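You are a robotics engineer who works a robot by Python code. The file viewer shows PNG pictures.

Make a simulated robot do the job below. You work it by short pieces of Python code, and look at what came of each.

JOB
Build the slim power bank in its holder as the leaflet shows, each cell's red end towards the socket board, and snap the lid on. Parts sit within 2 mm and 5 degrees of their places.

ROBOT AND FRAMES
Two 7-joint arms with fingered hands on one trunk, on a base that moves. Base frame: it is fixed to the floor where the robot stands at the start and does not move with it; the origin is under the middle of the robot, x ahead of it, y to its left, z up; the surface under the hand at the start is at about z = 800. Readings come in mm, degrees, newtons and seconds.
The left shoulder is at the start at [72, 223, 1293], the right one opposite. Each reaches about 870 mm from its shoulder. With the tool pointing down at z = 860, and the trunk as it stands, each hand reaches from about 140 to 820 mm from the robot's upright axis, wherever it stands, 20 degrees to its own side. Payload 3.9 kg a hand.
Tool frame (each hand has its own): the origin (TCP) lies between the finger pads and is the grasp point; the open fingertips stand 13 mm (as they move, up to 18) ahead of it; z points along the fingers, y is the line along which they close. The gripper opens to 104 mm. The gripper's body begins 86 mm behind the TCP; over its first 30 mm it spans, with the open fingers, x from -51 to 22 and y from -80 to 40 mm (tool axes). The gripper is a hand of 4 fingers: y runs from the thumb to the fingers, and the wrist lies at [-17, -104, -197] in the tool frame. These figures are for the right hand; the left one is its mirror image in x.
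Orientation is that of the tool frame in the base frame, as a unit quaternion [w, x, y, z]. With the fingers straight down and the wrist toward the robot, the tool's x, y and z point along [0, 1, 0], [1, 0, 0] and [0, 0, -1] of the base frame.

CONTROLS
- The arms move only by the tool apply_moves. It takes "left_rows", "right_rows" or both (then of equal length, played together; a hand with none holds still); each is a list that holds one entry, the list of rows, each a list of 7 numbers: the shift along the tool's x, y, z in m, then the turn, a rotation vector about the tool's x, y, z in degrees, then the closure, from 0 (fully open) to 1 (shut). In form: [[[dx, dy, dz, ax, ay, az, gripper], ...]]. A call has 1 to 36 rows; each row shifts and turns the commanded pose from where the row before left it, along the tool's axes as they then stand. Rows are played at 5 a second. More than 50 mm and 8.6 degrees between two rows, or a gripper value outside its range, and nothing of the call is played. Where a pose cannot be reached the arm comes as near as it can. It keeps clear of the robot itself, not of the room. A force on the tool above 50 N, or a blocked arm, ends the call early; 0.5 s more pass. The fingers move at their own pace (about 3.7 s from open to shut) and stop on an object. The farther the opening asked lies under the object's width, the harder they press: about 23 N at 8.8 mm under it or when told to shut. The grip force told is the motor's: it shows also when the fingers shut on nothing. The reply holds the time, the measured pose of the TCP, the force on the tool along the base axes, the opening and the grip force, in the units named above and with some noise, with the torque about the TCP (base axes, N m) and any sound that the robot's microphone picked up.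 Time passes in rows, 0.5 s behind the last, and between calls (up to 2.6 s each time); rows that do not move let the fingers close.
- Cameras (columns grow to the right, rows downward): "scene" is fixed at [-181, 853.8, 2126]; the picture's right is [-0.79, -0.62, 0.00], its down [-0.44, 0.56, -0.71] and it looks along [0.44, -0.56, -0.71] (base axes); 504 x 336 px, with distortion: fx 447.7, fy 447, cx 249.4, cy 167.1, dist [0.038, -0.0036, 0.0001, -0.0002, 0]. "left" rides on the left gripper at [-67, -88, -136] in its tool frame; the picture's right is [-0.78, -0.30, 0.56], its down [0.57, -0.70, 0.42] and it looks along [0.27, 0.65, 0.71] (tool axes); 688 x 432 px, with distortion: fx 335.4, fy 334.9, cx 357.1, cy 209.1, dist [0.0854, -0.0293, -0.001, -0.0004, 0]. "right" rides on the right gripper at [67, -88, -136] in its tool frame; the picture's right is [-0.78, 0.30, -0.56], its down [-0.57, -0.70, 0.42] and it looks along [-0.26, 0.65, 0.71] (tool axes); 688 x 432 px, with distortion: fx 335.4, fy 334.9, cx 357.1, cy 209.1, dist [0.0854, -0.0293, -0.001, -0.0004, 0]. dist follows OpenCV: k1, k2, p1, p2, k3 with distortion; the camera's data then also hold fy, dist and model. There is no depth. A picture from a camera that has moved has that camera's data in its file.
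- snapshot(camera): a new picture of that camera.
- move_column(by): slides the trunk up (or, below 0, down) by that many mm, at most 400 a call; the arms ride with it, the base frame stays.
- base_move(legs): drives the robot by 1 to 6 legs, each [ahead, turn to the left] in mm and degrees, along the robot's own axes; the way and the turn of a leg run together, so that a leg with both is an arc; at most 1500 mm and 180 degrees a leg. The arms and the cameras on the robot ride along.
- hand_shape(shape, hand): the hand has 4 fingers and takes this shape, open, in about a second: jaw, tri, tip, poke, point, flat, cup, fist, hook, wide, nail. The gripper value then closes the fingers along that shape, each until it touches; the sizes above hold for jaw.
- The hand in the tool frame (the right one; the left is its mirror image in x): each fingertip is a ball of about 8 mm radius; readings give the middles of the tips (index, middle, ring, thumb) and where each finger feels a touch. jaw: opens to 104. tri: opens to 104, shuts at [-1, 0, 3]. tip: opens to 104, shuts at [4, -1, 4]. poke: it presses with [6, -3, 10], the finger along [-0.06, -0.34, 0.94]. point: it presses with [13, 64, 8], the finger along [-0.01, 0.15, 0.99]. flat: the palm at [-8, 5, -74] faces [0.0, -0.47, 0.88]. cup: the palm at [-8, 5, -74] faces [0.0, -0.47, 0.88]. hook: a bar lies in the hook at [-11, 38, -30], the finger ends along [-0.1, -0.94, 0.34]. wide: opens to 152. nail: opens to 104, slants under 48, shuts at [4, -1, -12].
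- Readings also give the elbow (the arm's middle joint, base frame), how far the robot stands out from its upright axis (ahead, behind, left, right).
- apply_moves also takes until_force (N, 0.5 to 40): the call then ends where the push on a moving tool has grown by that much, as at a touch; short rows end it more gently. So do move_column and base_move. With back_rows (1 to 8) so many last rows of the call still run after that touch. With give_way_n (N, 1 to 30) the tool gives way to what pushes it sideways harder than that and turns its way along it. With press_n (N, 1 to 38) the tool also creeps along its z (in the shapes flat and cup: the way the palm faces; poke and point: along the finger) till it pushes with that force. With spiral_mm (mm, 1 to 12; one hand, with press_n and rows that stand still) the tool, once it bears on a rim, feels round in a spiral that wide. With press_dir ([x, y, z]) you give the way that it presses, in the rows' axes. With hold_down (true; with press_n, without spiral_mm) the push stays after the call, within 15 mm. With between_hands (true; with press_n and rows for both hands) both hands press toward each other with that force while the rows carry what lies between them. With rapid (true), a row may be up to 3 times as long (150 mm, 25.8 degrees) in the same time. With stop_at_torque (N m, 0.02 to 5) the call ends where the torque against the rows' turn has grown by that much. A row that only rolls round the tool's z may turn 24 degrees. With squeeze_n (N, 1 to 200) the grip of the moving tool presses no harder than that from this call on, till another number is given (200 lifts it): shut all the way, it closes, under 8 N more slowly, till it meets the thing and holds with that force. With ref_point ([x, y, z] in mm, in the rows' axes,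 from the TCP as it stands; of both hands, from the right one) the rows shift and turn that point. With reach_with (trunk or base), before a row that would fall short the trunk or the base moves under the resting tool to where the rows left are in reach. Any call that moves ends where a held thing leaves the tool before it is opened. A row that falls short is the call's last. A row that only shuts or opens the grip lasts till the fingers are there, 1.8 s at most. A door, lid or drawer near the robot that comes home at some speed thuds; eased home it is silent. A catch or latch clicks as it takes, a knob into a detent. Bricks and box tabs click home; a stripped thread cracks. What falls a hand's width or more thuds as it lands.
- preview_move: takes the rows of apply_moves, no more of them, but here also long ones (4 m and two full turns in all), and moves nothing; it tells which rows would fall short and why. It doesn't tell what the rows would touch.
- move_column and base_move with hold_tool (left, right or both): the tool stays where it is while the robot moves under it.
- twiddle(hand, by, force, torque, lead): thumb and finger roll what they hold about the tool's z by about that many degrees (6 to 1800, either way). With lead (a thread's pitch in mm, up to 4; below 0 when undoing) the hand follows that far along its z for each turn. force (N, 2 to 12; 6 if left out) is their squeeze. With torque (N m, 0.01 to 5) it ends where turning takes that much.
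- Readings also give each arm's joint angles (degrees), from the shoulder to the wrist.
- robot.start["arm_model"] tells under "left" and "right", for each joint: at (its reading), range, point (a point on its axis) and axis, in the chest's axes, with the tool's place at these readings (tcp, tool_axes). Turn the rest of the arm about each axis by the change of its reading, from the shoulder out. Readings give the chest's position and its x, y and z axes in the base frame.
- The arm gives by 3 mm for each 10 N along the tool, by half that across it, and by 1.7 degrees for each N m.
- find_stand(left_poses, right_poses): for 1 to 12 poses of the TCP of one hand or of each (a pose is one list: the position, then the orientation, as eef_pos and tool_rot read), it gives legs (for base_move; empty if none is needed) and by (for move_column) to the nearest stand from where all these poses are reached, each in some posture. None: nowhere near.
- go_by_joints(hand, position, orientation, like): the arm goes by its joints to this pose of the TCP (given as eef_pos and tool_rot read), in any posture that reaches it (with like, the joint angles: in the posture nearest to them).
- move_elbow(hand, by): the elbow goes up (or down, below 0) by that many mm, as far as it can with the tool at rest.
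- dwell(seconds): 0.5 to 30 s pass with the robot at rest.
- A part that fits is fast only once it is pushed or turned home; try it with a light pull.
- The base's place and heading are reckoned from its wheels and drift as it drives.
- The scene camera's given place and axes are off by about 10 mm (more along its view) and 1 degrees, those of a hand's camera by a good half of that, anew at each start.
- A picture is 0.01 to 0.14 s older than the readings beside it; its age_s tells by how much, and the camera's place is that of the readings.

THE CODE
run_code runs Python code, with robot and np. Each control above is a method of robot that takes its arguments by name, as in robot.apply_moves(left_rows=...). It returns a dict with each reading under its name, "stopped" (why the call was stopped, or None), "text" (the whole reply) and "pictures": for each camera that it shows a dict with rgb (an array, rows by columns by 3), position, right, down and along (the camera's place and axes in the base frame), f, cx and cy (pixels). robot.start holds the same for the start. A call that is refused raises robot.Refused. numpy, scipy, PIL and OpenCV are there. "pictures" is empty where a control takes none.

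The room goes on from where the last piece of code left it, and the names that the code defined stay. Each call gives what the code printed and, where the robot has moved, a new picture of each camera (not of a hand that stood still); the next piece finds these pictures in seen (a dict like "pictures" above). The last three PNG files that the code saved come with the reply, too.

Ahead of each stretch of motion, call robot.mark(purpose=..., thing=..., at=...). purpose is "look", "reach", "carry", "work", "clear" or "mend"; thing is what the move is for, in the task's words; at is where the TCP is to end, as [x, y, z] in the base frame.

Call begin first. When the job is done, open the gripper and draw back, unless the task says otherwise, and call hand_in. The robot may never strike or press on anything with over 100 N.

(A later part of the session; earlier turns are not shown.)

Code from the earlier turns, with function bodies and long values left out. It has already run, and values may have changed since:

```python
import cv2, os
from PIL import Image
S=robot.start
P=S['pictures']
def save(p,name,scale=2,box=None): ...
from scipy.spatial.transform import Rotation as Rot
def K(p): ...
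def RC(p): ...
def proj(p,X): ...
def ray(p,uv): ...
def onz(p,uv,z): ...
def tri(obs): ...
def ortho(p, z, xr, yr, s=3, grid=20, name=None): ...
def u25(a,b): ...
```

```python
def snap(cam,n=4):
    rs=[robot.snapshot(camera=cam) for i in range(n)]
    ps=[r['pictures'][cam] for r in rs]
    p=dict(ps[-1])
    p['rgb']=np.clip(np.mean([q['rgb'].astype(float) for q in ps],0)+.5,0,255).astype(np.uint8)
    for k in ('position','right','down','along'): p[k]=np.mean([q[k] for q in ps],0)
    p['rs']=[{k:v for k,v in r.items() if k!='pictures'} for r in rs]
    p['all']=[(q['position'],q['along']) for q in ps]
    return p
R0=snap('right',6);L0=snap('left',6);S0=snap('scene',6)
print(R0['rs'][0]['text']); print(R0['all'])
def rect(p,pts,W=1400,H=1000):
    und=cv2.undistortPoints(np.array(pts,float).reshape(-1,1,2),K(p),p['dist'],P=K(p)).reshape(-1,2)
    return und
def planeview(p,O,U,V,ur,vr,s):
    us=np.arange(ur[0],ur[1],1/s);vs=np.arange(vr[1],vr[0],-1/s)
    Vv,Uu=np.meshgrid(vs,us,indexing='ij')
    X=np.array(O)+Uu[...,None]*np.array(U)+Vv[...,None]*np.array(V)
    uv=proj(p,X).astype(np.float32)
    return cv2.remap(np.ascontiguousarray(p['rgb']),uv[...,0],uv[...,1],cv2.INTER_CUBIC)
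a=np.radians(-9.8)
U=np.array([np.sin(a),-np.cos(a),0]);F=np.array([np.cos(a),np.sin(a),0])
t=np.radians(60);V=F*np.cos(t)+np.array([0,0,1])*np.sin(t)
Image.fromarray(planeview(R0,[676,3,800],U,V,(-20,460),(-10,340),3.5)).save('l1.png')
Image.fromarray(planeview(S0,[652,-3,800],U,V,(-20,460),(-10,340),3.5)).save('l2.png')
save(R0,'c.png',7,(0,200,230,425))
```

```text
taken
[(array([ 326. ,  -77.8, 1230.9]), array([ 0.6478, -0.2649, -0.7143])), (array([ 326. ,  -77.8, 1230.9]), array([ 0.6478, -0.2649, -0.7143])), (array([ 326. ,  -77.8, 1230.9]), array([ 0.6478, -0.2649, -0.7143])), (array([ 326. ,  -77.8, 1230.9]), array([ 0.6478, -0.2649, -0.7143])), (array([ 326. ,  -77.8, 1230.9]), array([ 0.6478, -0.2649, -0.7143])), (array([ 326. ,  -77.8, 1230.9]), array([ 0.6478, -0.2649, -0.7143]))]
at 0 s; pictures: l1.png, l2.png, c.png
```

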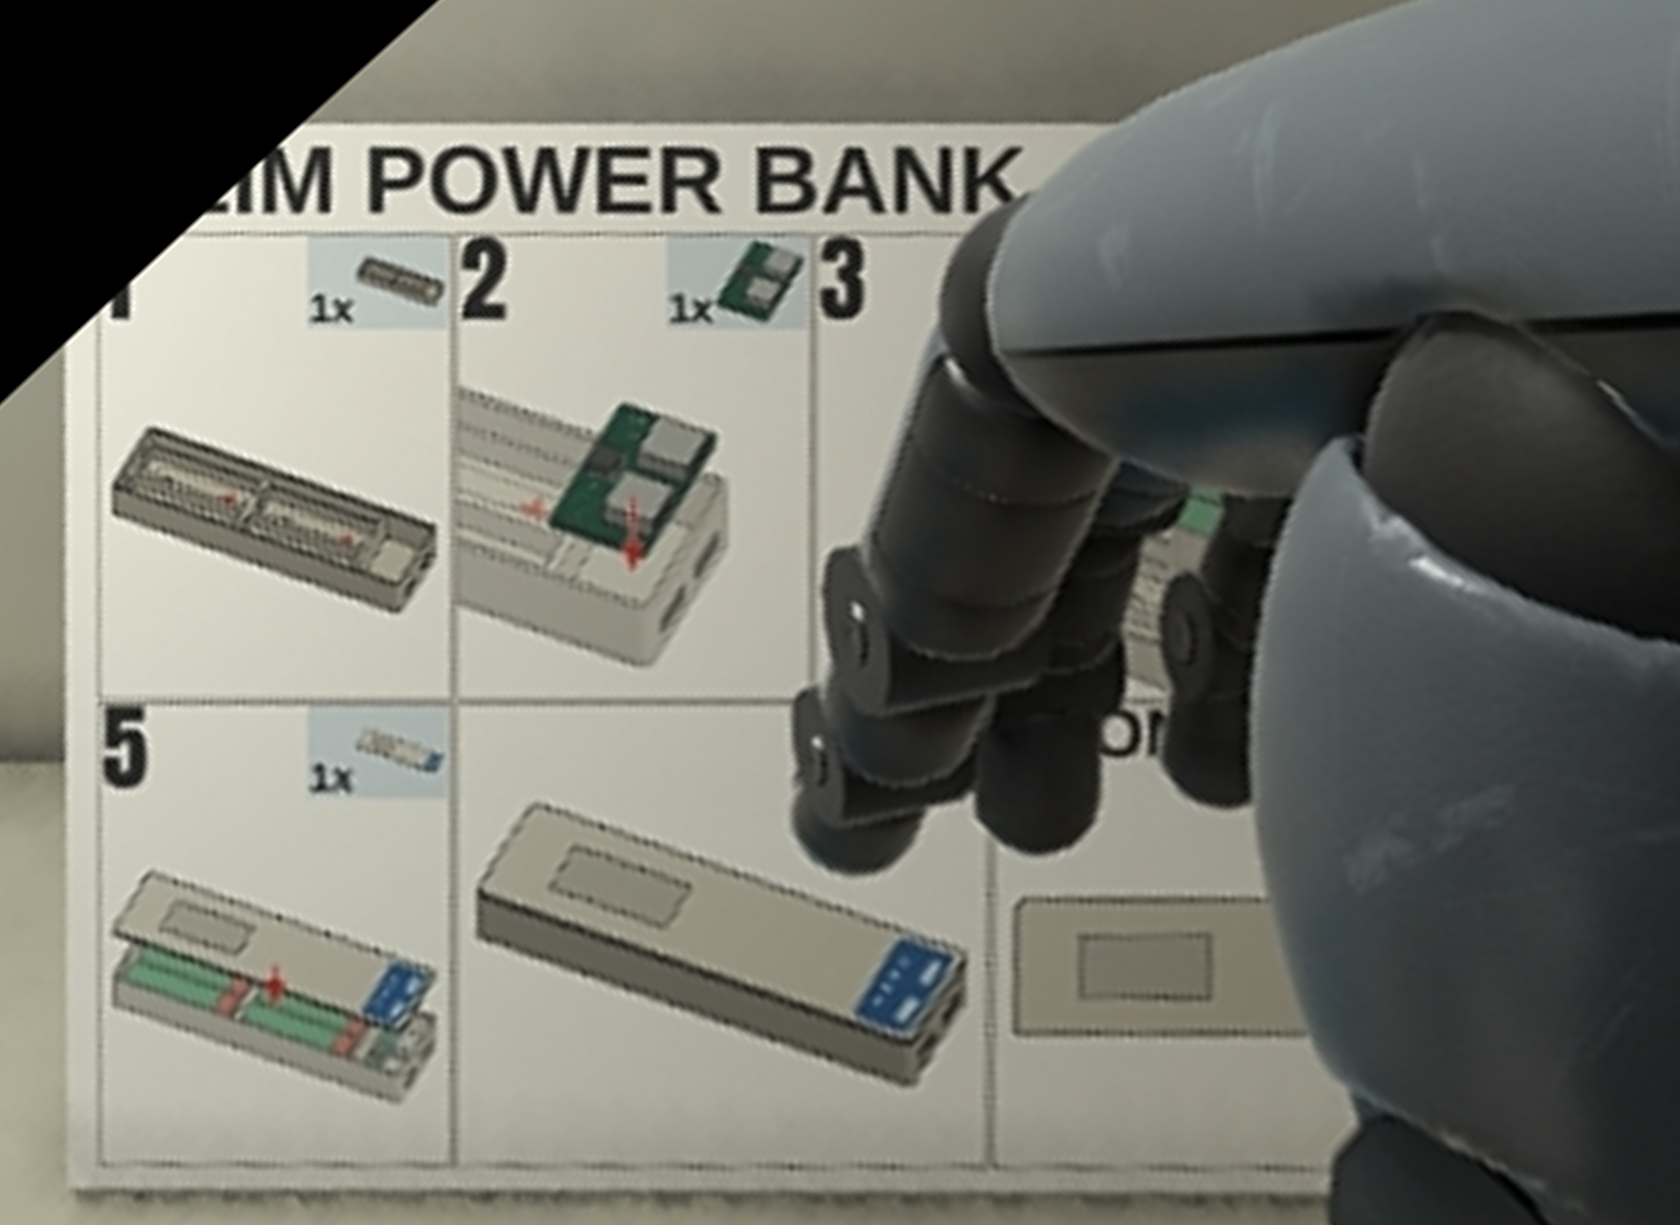

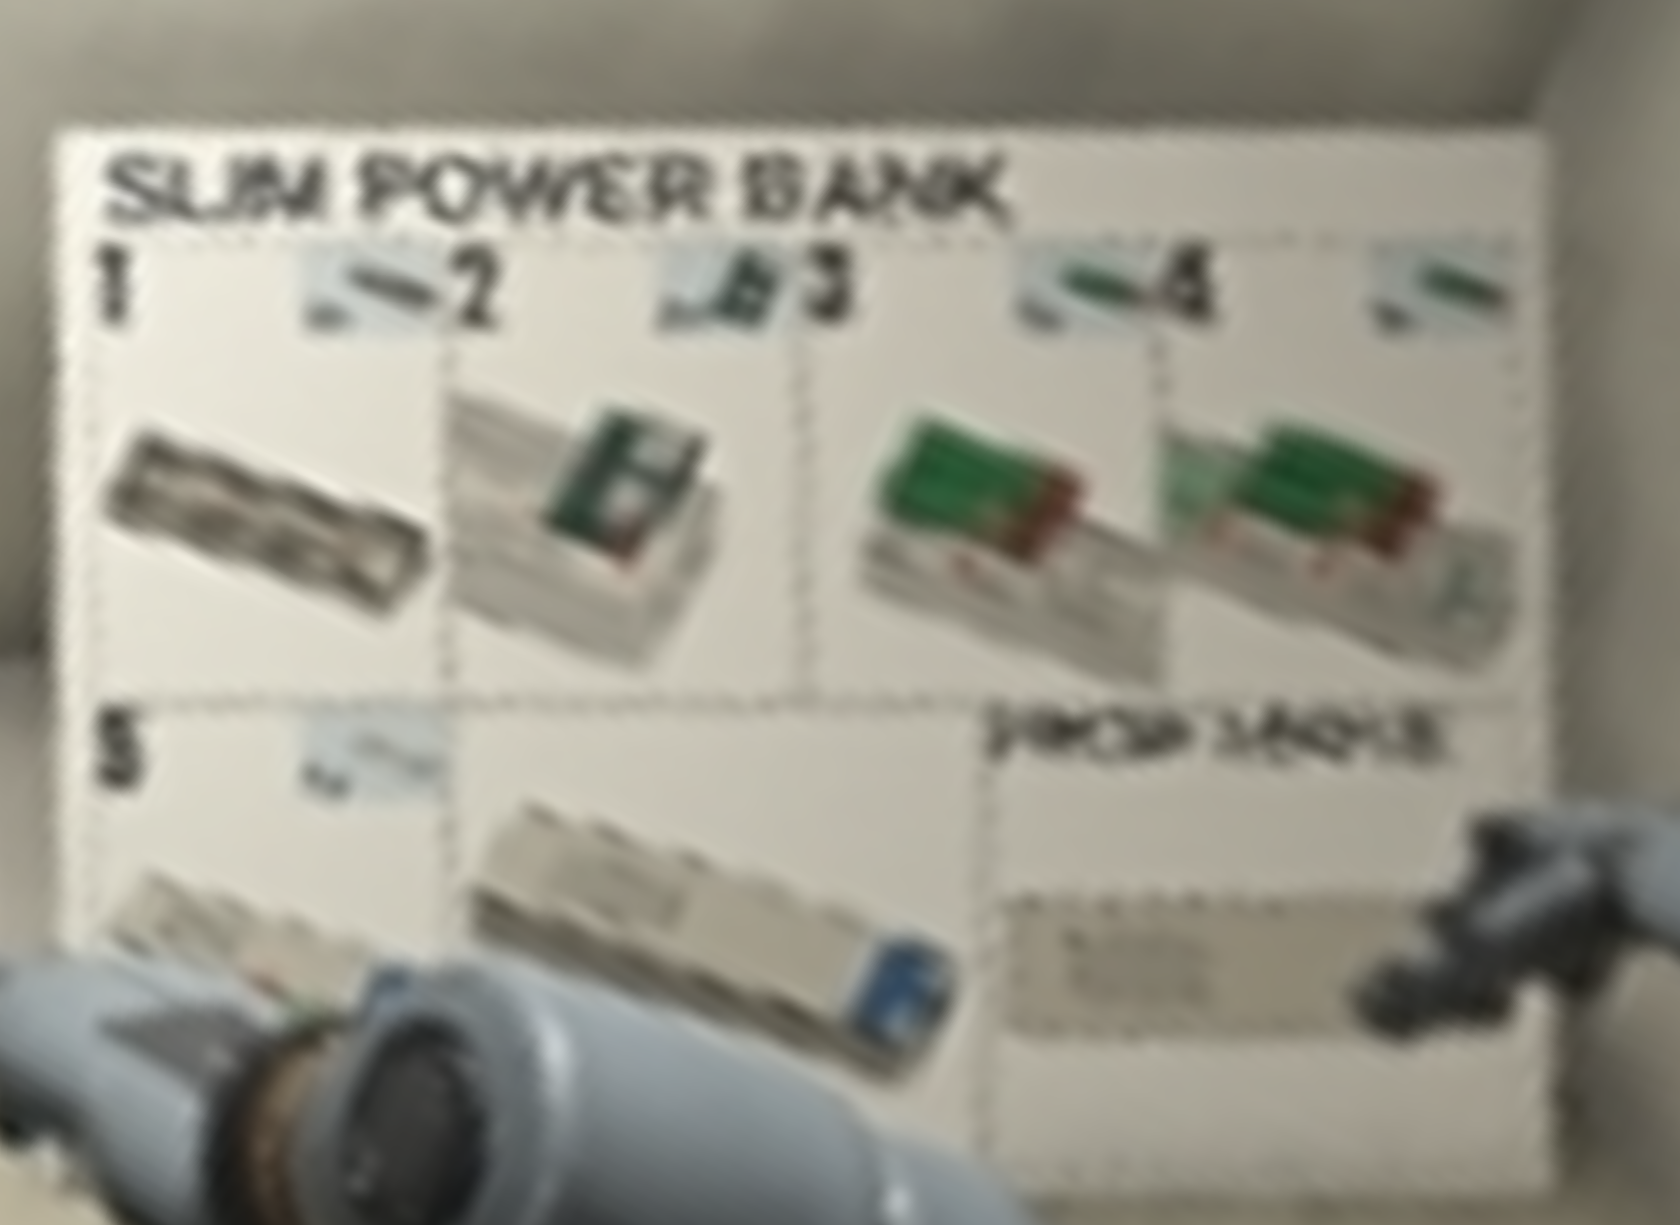

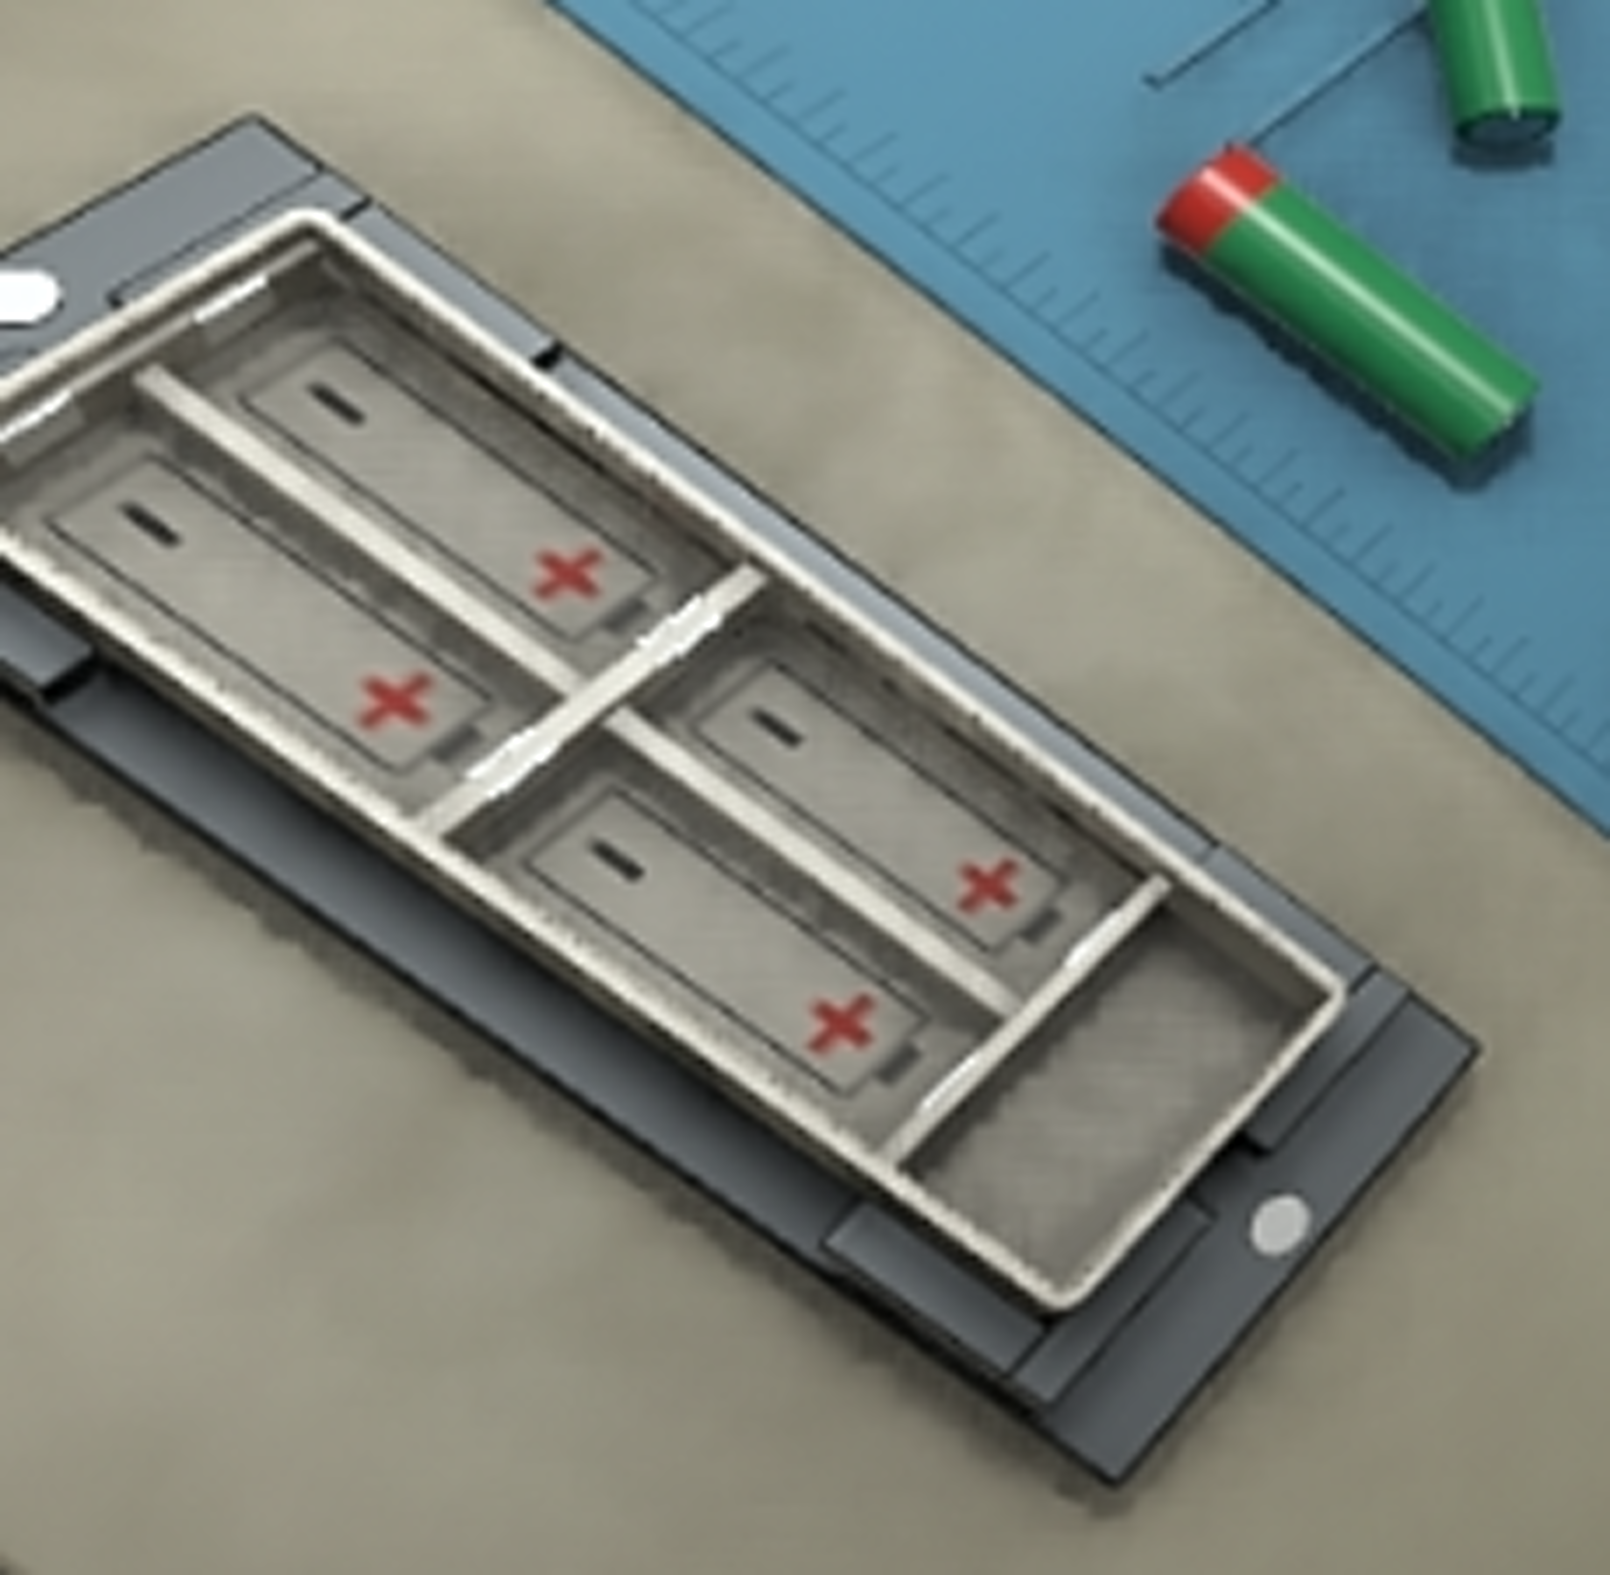

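```python
RB=np.array([[0,1,0],[1,0,0],[0,0,-1.]]).T
def Ryaw(psi): return Rot.from_euler('z',psi,degrees=True).as_matrix()@RB
def q2R(q): return Rot.from_quat([q[1],q[2],q[3],q[0]]).as_matrix()
def R2q(R):
    q=Rot.from_matrix(R).as_quat(); return [q[3],q[0],q[1],q[2]]
def yawof(R): return np.degrees(np.arctan2(R[1,1],R[0,1]))
cmd={h:[np.array(S[h+'_eef_pos'],float),Ryaw(0),0.0] for h in ('left','right')}
def mkrows(h,poses):
    p,R,g=cmd[h]; rows=[]
    for (p2,R2,g2) in poses:
        d=R.T@(np.array(p2,float)-p)/1000; w=Rot.from_matrix(R.T@R2).as_rotvec(degrees=True)
        rows.append([float(v) for v in (*d,*w,g2)]); p=np.array(p2,float);R=R2
    return rows
def prev(h,poses):
    r=robot.preview_move(**{h+'_rows':[mkrows(h,poses)]}); return r
for h in ('right','left'):
  for pos in ([400,-30,850],[555,-180,830],[500,-55,830]):
    for sg in (1,-1):
        poses=[(pos,Ryaw(0),0)]+[(pos,Ryaw(sg*a),0) for a in range(20,221,20)]
        r=prev(h,poses); print(h,pos,sg,r['text'][:700]);
print(r.keys())
```

```text
right [400, -30, 850] 1 every row is in reach
right fingertips at the last pose, as now bent (base frame): [[363.0, -78.0, 847.0], [347.0, -61.0, 846.0], [333.0, -42.0, 850.0], [446.0, 8.0, 849.0]]
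right [400, -30, 850] -1 right hand would fall short: row 5, 6, 7, 8, 9, 10, 11, 12 (row 5: the arm would meet the robot's body; short by 1.0 mm and 6.0 degrees; another posture of the arm reaches the last pose; with reach_with the robot looks for a place from which the rows are in reach)
right fingertips at the last pose, as now bent (base frame): [[347.0, -2.0, 847.0], [361.0, 16.0, 846.0], [378.0, 34.0, 850.0], [446.0, -70.0, 849.0]]
right [555, -180, 830] 1 every row is in reach
right fingertips at the last pose, as now bent (base frame): [[518.0, -228.0, 827.0], [502.0, -211.0, 826.0], [488.0, -192.0, 830.0], [601.0, -142.0, 829.0]]
right [555, -180, 830] -1 right hand would fall short: row 10, 11, 12 (row 10: joint 7 at its end (1 is at the shoulder); short by 1.0 mm and 18.0 degrees; another posture of the arm reaches the last pose; with reach_with the robot looks for a place from which the rows are in reach)
right fingertips at the last pose, as now bent (base frame): [[502.0, -152.0, 827.0], [516.0, -134.0, 826.0], [533.0, -116.0, 830.0], [601.0, -220.0, 829.0]]
right [500, -55, 830] 1 every row is in reach
right fingertips at the last pose, as now bent (base frame): [[463.0, -103.0, 827.0], [447.0, -86.0, 826.0], [433.0, -67.0, 830.0], [546.0, -17.0, 829.0]]
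right [500, -55, 830] -1 right hand would fall short: row 6, 7, 8, 9, 10, 11, 12 (row 6: the arm would meet the robot's body; short by 1.0 mm and 7.0 degrees; another posture of the arm reaches the last pose; with reach_with the robot looks for a place from which the rows are in reach)
right fingertips at the last pose, as now bent (base frame): [[447.0, -27.0, 827.0], [461.0, -9.0, 826.0], [478.0, 9.0, 830.0], [546.0, -95.0, 829.0]]
left [400, -30, 850] 1 left hand would fall short: row 5, 6, 7, 8, 9, 10, 11, 12 (row 5: joint 6, 7 at its end (1 is at the shoulder); short by 1.0 mm and 5.0 degrees; another posture of the arm reaches the last pose; with reach_with the robot looks for a place from which the rows are in reach)
left fingertips at the last pose, as now bent (base frame): [[348.0, -59.0, 847.0], [362.0, -77.0, 846.0], [377.0, -95.0, 850.0], [447.0, 9.0, 849.0]]
left [400, -30, 850] -1 left hand would fall short: row 12 (row 12: the arm would meet the other arm; short by 1.0 mm and 9.0 degrees; the last pose is in reach with the trunk moved by 50.0 mm; with reach_with the robot looks for a place from which the rows are in reach)
left fingertips at the last pose, as now bent (base frame): [[363.0, 17.0, 847.0], [348.0, 0.0, 846.0], [332.0, -18.0, 850.0], [447.0, -68.0, 849.0]]
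left [555, -180, 830] 1 left hand would fall short: row 3, 4, 5, 6, 7, 8, 9, 10, 11, 12 (row 3: the arm would meet the robot's body; short by 0.0 mm and 16.0 degrees; no clear posture reaches the last pose from here; it does with the base 100.0 mm ahead and 0.0 to the left and the trunk moved by -150.0; with reach_with the robot looks for a place from which the rows are in reach)
left fingertips at the last pose, as now bent (base frame): [[503.0, -209.0, 827.0], [517.0, -227.0, 826.0], [532.0, -245.0, 830.0], [602.0, -141.0, 829.0]]
left [555, -180, 830] -1 left hand would fall short: row 7, 8, 9, 10, 11, 12 (row 7: the arm is stretched; short by 2.0 mm and 20.0 degrees; no clear posture reaches the last pose from here; it does with the base 200.0 mm ahead and 0.0 to the left and the trunk moved by -300.0; with reach_with the robot looks for a place from which the rows are in reach)
left fingertips at the last pose, as now bent (base frame): [[518.0, -133.0, 827.0], [503.0, -150.0, 826.0], [487.0, -168.0, 830.0], [602.0, -218.0, 829.0]]
left [500, -55, 830] 1 left hand would fall short: row 7, 8, 9, 10, 11, 12 (row 7: the arm would meet the robot's body; short by 1.0 mm and 11.0 degrees; another posture of the arm reaches the last pose; with reach_with the robot looks for a place from which the rows are in reach)
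left fingertips at the last pose, as now bent (base frame): [[448.0, -84.0, 827.0], [462.0, -102.0, 826.0], [477.0, -120.0, 830.0], [547.0, -16.0, 829.0]]
left [500, -55, 830] -1 left hand would fall short: row 10, 11, 12 (row 10: the arm is stretched; short by 1.0 mm and 14.0 degrees; the last pose is in reach with the trunk moved by -100.0 mm; with reach_with the robot looks for a place from which the rows are in reach)
left fingertips at the last pose, as now bent (base frame): [[463.0, -8.0, 827.0], [448.0, -25.0, 826.0], [432.0, -43.0, 830.0], [547.0, -93.0, 829.0]]
dict_keys(['stopped', 'text', 'left hand would fall short', 'left fingertips at the last pose, as now bent (base frame)', 'pictures'])
at 0 s; pictures: scene
```

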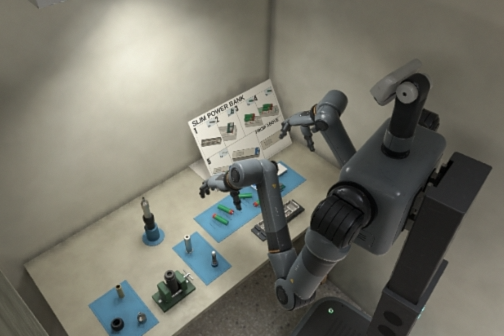

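```python
from scipy.optimize import least_squares
AM=S['arm_model']
def fk(h,q,chest=(0,0,1293.6)):
    m=AM[h];T=np.eye(4);pts=[]
    for i in range(7):
        p=np.array(m['point'][i]);a=np.array(m['axis'][i]);a=a/np.linalg.norm(a)
        pts.append(T[:3,:3]@p+T[:3,3])
        R=Rot.from_rotvec(a*np.radians(q[i]-m['at'][i])).as_matrix()
        A=np.eye(4);A[:3,:3]=R;A[:3,3]=p-R@p;T=T@A
    return T[:3,:3]@np.array(m['tcp'])+T[:3,3]+chest, T[:3,:3]@np.array(m['tool_axes']).T, np.array(pts)+chest
def ik(h,pos,R,q0,chest=(0,0,1293.6)):
    rg=np.array(AM[h]['range']);q0=np.clip(q0,rg[:,0]+.01,rg[:,1]-.01)
    def f(q):
        p,Rr,_=fk(h,q,chest);return np.r_[p-pos,5*Rot.from_matrix(Rr@R.T).as_rotvec(degrees=True),.02*(q-q0)]
    s=least_squares(f,q0,bounds=(rg[:,0],rg[:,1]));return s.x,np.linalg.norm(s.fun[:6])
for pos in ([400,-30,850],[555,-180,830]):
    q=np.array(AM['right']['at'])
    for psi in range(0,201,20):
        q,e=ik('right',np.array(pos),Ryaw(psi),q);pts=fk('right',q)[2]
        print(pos,psi,q.round(0),round(e,1),pts[3].round(0),pts[5].round(0))
print(onz(R0,u25(1040,945),800),onz(R0,u25(995,1078),800))
ortho(S0,800,(0,900),(-800,200),1.3,50,'o3.png');
ortho(R0,800,(200,900),(-800,200),1.3,50,'o1.png');
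save(S0,'s.png',3)
```

```text
[400, -30, 850] 0 [-18.   3. -45. 112. -33. -68.  42.] 0.0 [  -3. -216. 1012.] [ 296.  -47. 1047.]
[400, -30, 850] 20 [-14.  13. -45. 117. -15. -64.  25.] 0.0 [  18. -268. 1011.] [ 308.  -82. 1047.]
[400, -30, 850] 40 [ -7.  23. -45. 120.   6. -62.   9.] 0.0 [  53. -318. 1019.] [ 331. -110. 1047.]
[400, -30, 850] 60 [  1.  31. -45. 121.  28. -61.  -9.] 0.0 [  94. -354. 1035.] [ 362. -129. 1047.]
[400, -30, 850] 80 [  8.  35. -44. 118.  48. -64. -29.] 0.0 [ 135. -369. 1050.] [ 398. -136. 1047.]
[400, -30, 850] 100 [ 16.  35. -45. 113.  63. -71. -49.] 0.0 [ 174. -366. 1062.] [ 435. -130. 1047.]
[400, -30, 850] 120 [ 24.  33. -47. 106.  73. -80. -67.] 0.0 [ 210. -353. 1071.] [ 467. -112. 1047.]
[400, -30, 850] 140 [ 31.  30. -50.  99.  79. -89. -83.] 0.0 [ 243. -333. 1082.] [ 491.  -84. 1047.]
[400, -30, 850] 160 [ 37.  27. -55.  93.  82. -98. -97.] 0.0 [ 270. -310. 1093.] [ 504.  -50. 1047.]
[400, -30, 850] 180 [  42.   23.  -60.   89.   82. -105. -112.] 0.0 [ 290. -287. 1105.] [ 504.  -13. 1047.]
[400, -30, 850] 200 [  47.   21.  -67.   88.   80. -110. -126.] 0.0 [ 304. -269. 1116.] [ 492.   22. 1047.]
[555, -180, 830] 0 [  1.   1. -14.  96.  -9. -61.  16.] 0.0 [ 105. -220. 1005.] [ 451. -197. 1027.]
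[555, -180, 830] 20 [  3.  10. -14.  98.  13. -61.  -4.] 0.0 [ 116. -265. 1009.] [ 463. -232. 1027.]
[555, -180, 830] 40 [  7.  17. -14.  96.  33. -64. -25.] 0.0 [ 137. -298. 1020.] [ 486. -260. 1027.]
[555, -180, 830] 60 [ 13.  21. -14.  91.  49. -71. -46.] 0.0 [ 168. -316. 1035.] [ 517. -279. 1027.]
[555, -180, 830] 80 [ 20.  23. -15.  82.  61. -79. -65.] 0.0 [ 204. -321. 1052.] [ 553. -286. 1027.]
[555, -180, 830] 100 [ 28.  24. -18.  72.  67. -88. -83.] 0.0 [ 242. -315. 1074.] [ 590. -280. 1027.]
[555, -180, 830] 120 [  37.   22.  -23.   60.   70.  -96. -101.] 0.0 [ 278. -299. 1098.] [ 622. -262. 1027.]
[555, -180, 830] 140 [  45.   20.  -30.   48.   70. -102. -120.] 0.0 [ 309. -274. 1122.] [ 646. -234. 1027.]
[555, -180, 830] 160 [  52.   16.  -38.   38.   69. -106. -138.] 0.0 [ 329. -243. 1143.] [ 659. -200. 1027.]
[555, -180, 830] 180 [  56.   13.  -46.   34.   66. -108. -155.] 0.0 [ 335. -222. 1151.] [ 659. -163. 1027.]
[555, -180, 830] 200 [  54.   14.  -53.   41.   62. -111. -168.] 0.0 [ 330. -227. 1143.] [ 647. -128. 1027.]
[ 508.96654254 -431.5678609   800.        ] [ 433.88657125 -416.23346142  800.        ]
at 0 s; pictures: o3.png, o1.png, s.png
```

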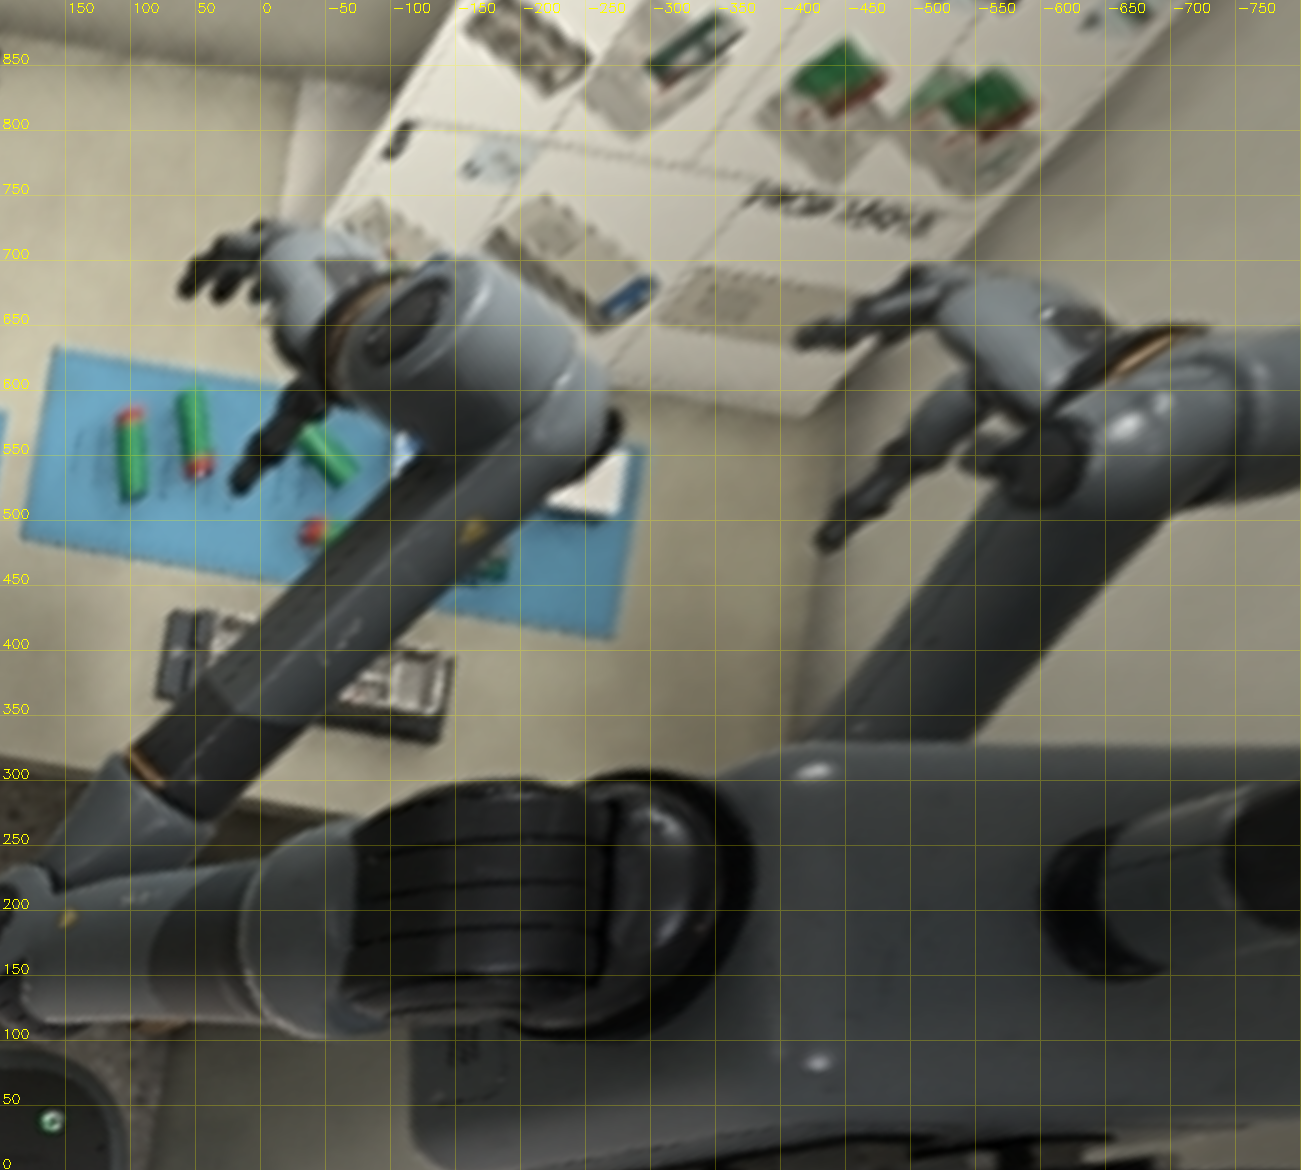

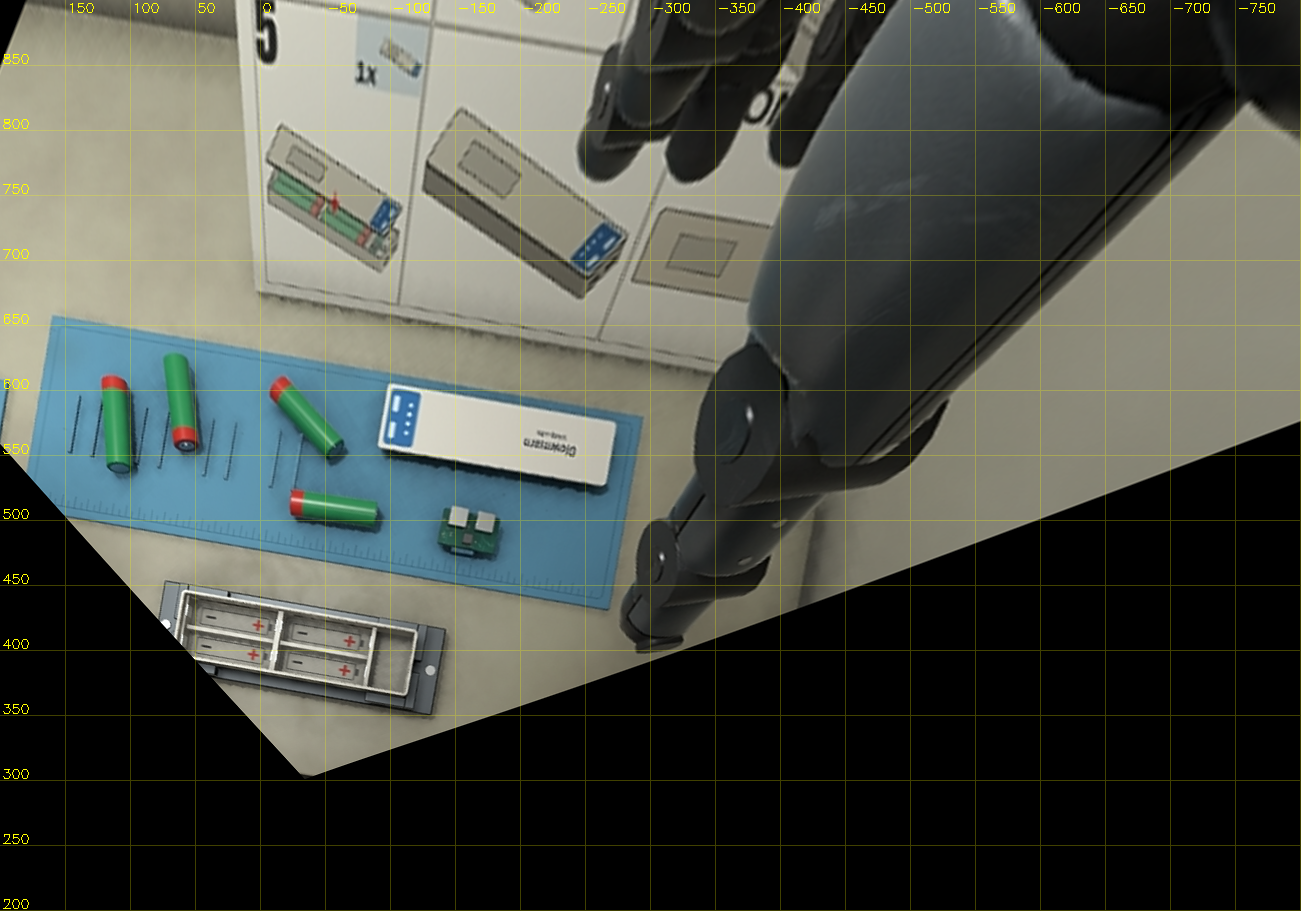

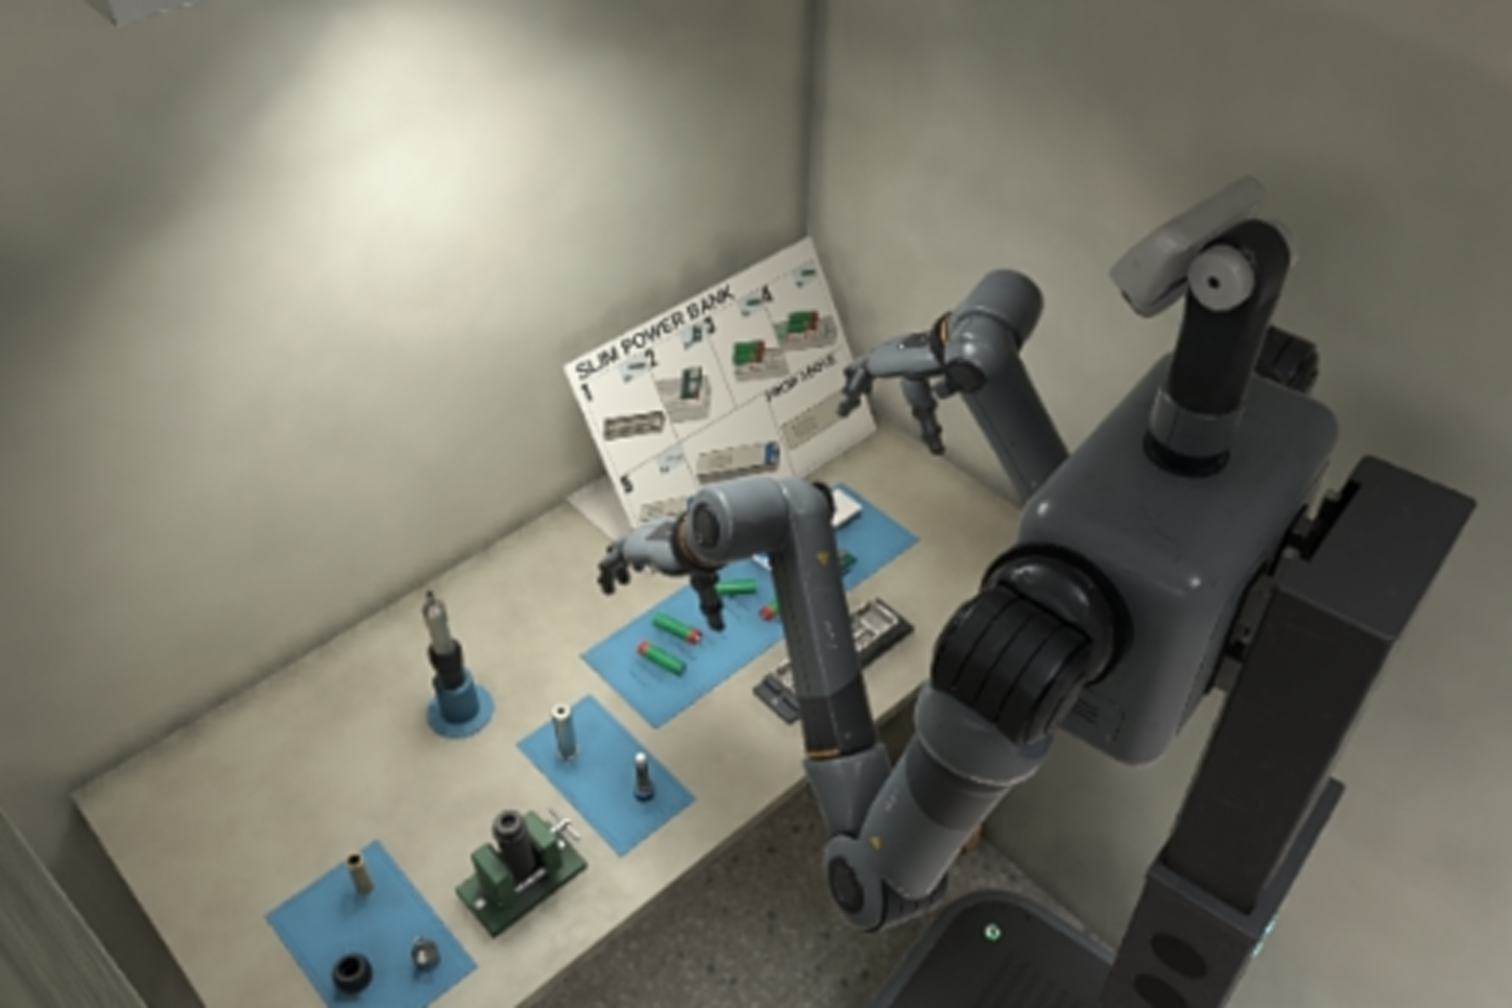

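```python
ortho(S0,250,(-400,600),(-600,500),1.1,50,'o3.png');
ortho(S0,0,(-400,700),(-700,500),1.0,50,'o2.png');
def walld(p): return (p[1]+416+0.174*(p[0]-434))*np.cos(np.radians(10))
def simstand(bx,by,hd,dz=0):
    Rz=Rot.from_euler('z',hd,degrees=True).as_matrix();B=np.array([bx,by,dz])
    q=np.array(AM['right']['at']); p0=Rz@np.array([412,-145,1094])+B;ps0=hd
    seq=[([480,-160,820],83),([385,-100,850],-10),([560,112,820],93),([420,20,850],-10),([575,62,820],97),([400,20,850],170),([565,-35,820],131),([400,-50,850],-10),([500,-55,820],173),([385,-50,850],-10),([555,-180,820],170),([400,-25,850],-10)]
    out=[]
    for pos,psi in seq:
        md=1e9;me=0
        for t in np.linspace(0,1,7)[1:]:
            p=p0+(np.array(pos)-p0)*t+[0,0,50*np.sin(np.pi*t)];ps=ps0+(psi-ps0)*t
            q,e=ik('right',Rz.T@(p-B),Ryaw(ps-hd),q);el=Rz@fk('right',q)[2][3]+B
            md=min(md,walld(el));me=max(me,e)
        p0=np.array(pos);ps0=psi;out.append((round(md),round(me),int(q[3]),int(q[5])))
    print((bx,by,hd,dz),out)
for st in [(0,0,0),(0,0,25),(47,118,5),(30,150,0),(50,150,-10),(20,100,15)]: simstand(*st)
```

```text
(0, 0, 0, 0) [(99, 0, 96, -90), (118, 0, 115, -52), (213, 0, 48, -70), (238, 0, 97, -60), (198, 0, 48, -74), (169, 0, 82, -114), (168, 0, 32, -90), (138, 0, 109, -58), (94, 0, 52, -108), (119, 0, 110, -55), (76, 0, 25, -104), (78, 0, 106, -61)]
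(0, 0, 25, 0) [(188, 10, 111, -100), (212, 0, 128, -48), (150, 0, 85, -74), (196, 0, 113, -60), (154, 0, 85, -77), (133, 0, 108, -109), (131, 0, 79, -96), (108, 0, 123, -52), (35, 0, 88, -108), (69, 0, 123, -50), (7, 0, 76, -109), (43, 0, 120, -53)]
(47, 118, 5, 0) [(244, 0, 102, -105), (276, 0, 132, -50), (262, 0, 85, -84), (283, 0, 119, -50), (250, 0, 83, -87), (167, 0, 110, -114), (165, 0, 74, -99), (163, 0, 127, -49), (148, 0, 85, -114), (157, 0, 129, -47), (127, 0, 66, -114), (144, 0, 125, -48)]
(30, 150, 0, 0) [(233, 0, 93, -103), (260, 0, 129, -56), (298, 0, 77, -86), (315, 0, 118, -53), (280, 0, 73, -88), (183, 0, 104, -114), (182, 0, 60, -98), (173, 0, 125, -55), (171, 0, 75, -114), (182, 0, 127, -52), (171, 0, 46, -112), (184, 0, 124, -52)]
(50, 150, -10, 0) [(206, 0, 90, -99), (229, 0, 126, -56), (317, 0, 70, -85), (330, 0, 114, -52), (297, 0, 65, -88), (186, 0, 99, -114), (186, 0, 51, -97), (173, 0, 123, -57), (170, 0, 68, -113), (181, 0, 124, -53), (179, 0, 30, -107), (188, 0, 120, -52)]
(20, 100, 15, 0) [(249, 6, 103, -106), (281, 0, 133, -49), (224, 0, 88, -81), (254, 0, 120, -52), (220, 0, 86, -84), (165, 0, 111, -114), (164, 0, 76, -100), (163, 0, 128, -49), (118, 0, 88, -113), (136, 0, 130, -47), (96, 0, 69, -112), (118, 0, 126, -49)]
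at 0 s; pictures: o3.png, o2.png
```

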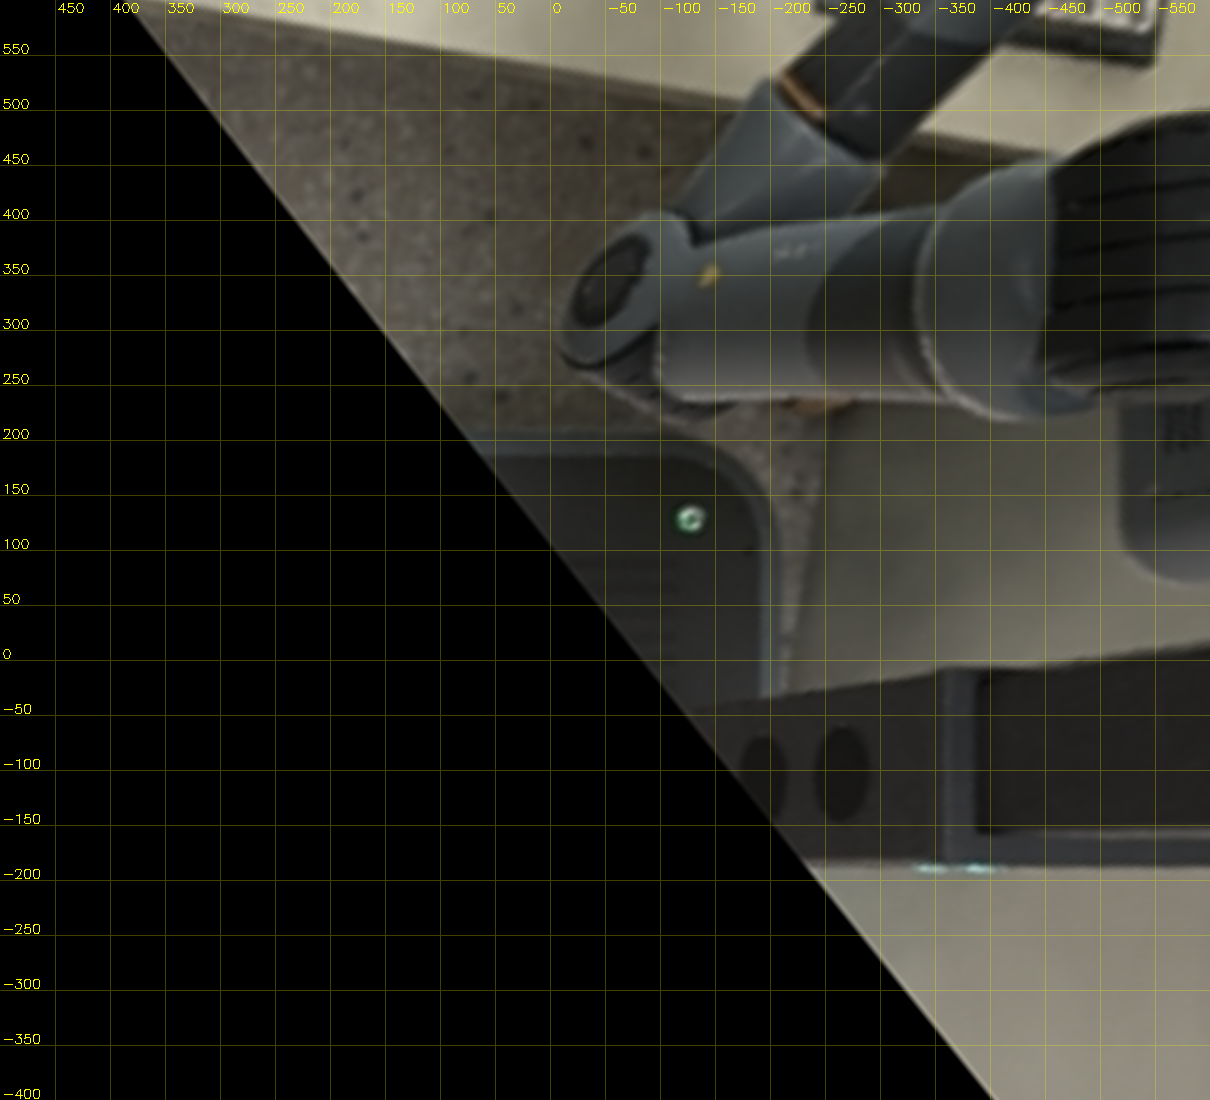

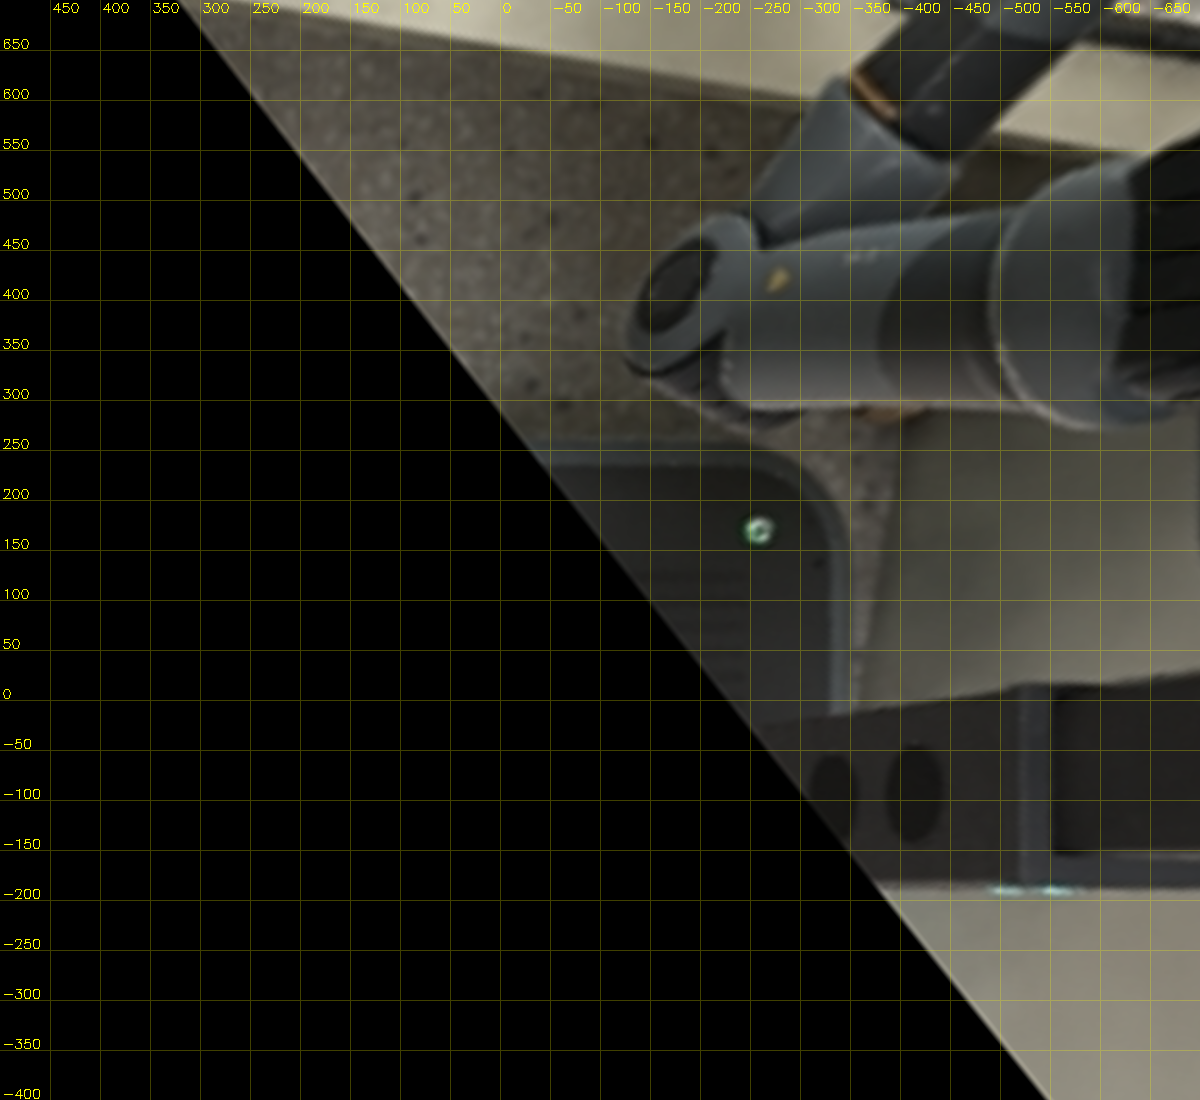

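```python
def brief(r,h='right'):
    for l in r['text'].split('\n'):
        if l.startswith('left' if h=='right' else 'right') or l.startswith(('stands','chest axes','trunk travel')): continue
        print(l)
robot.mark(purpose='reach',thing='socket board (step left for elbow room at the wall)',at=[440,-20,1094])
r=robot.base_move(legs=[[0,40]]);brief(r)
```

```text
t: 2.4
right_eef_pos: [410.3, 151.0, 1094.5]
right_tool_rot: [0.0, 0.425, 0.905, 0.0]
right_wrist_force: [0.2, -0.8, -0.9]
right_ft_torque: [0.01, 0.0, 0.0]
right_width: 103.5
right_gripper_force: 0.0
right_shape: jaw
right_fingertips: [[12.0, 58.8, 3.4], [-11.0, 60.1, 3.8], [-35.3, 59.5, -0.1], [-0.6, -60.4, 0.9]]
right_joint angles: [2.9, -5.8, -26.7, 143.8, -21.3, -113.0, 12.0]
right_elbow: [201.1, -70.2, 1007.3]
robot x, y, heading: [2.3, -0.8, 39.8]
chest position: [-0.1, -0.8, 1293.6]
at 2 s; pictures: scene, right, left
```

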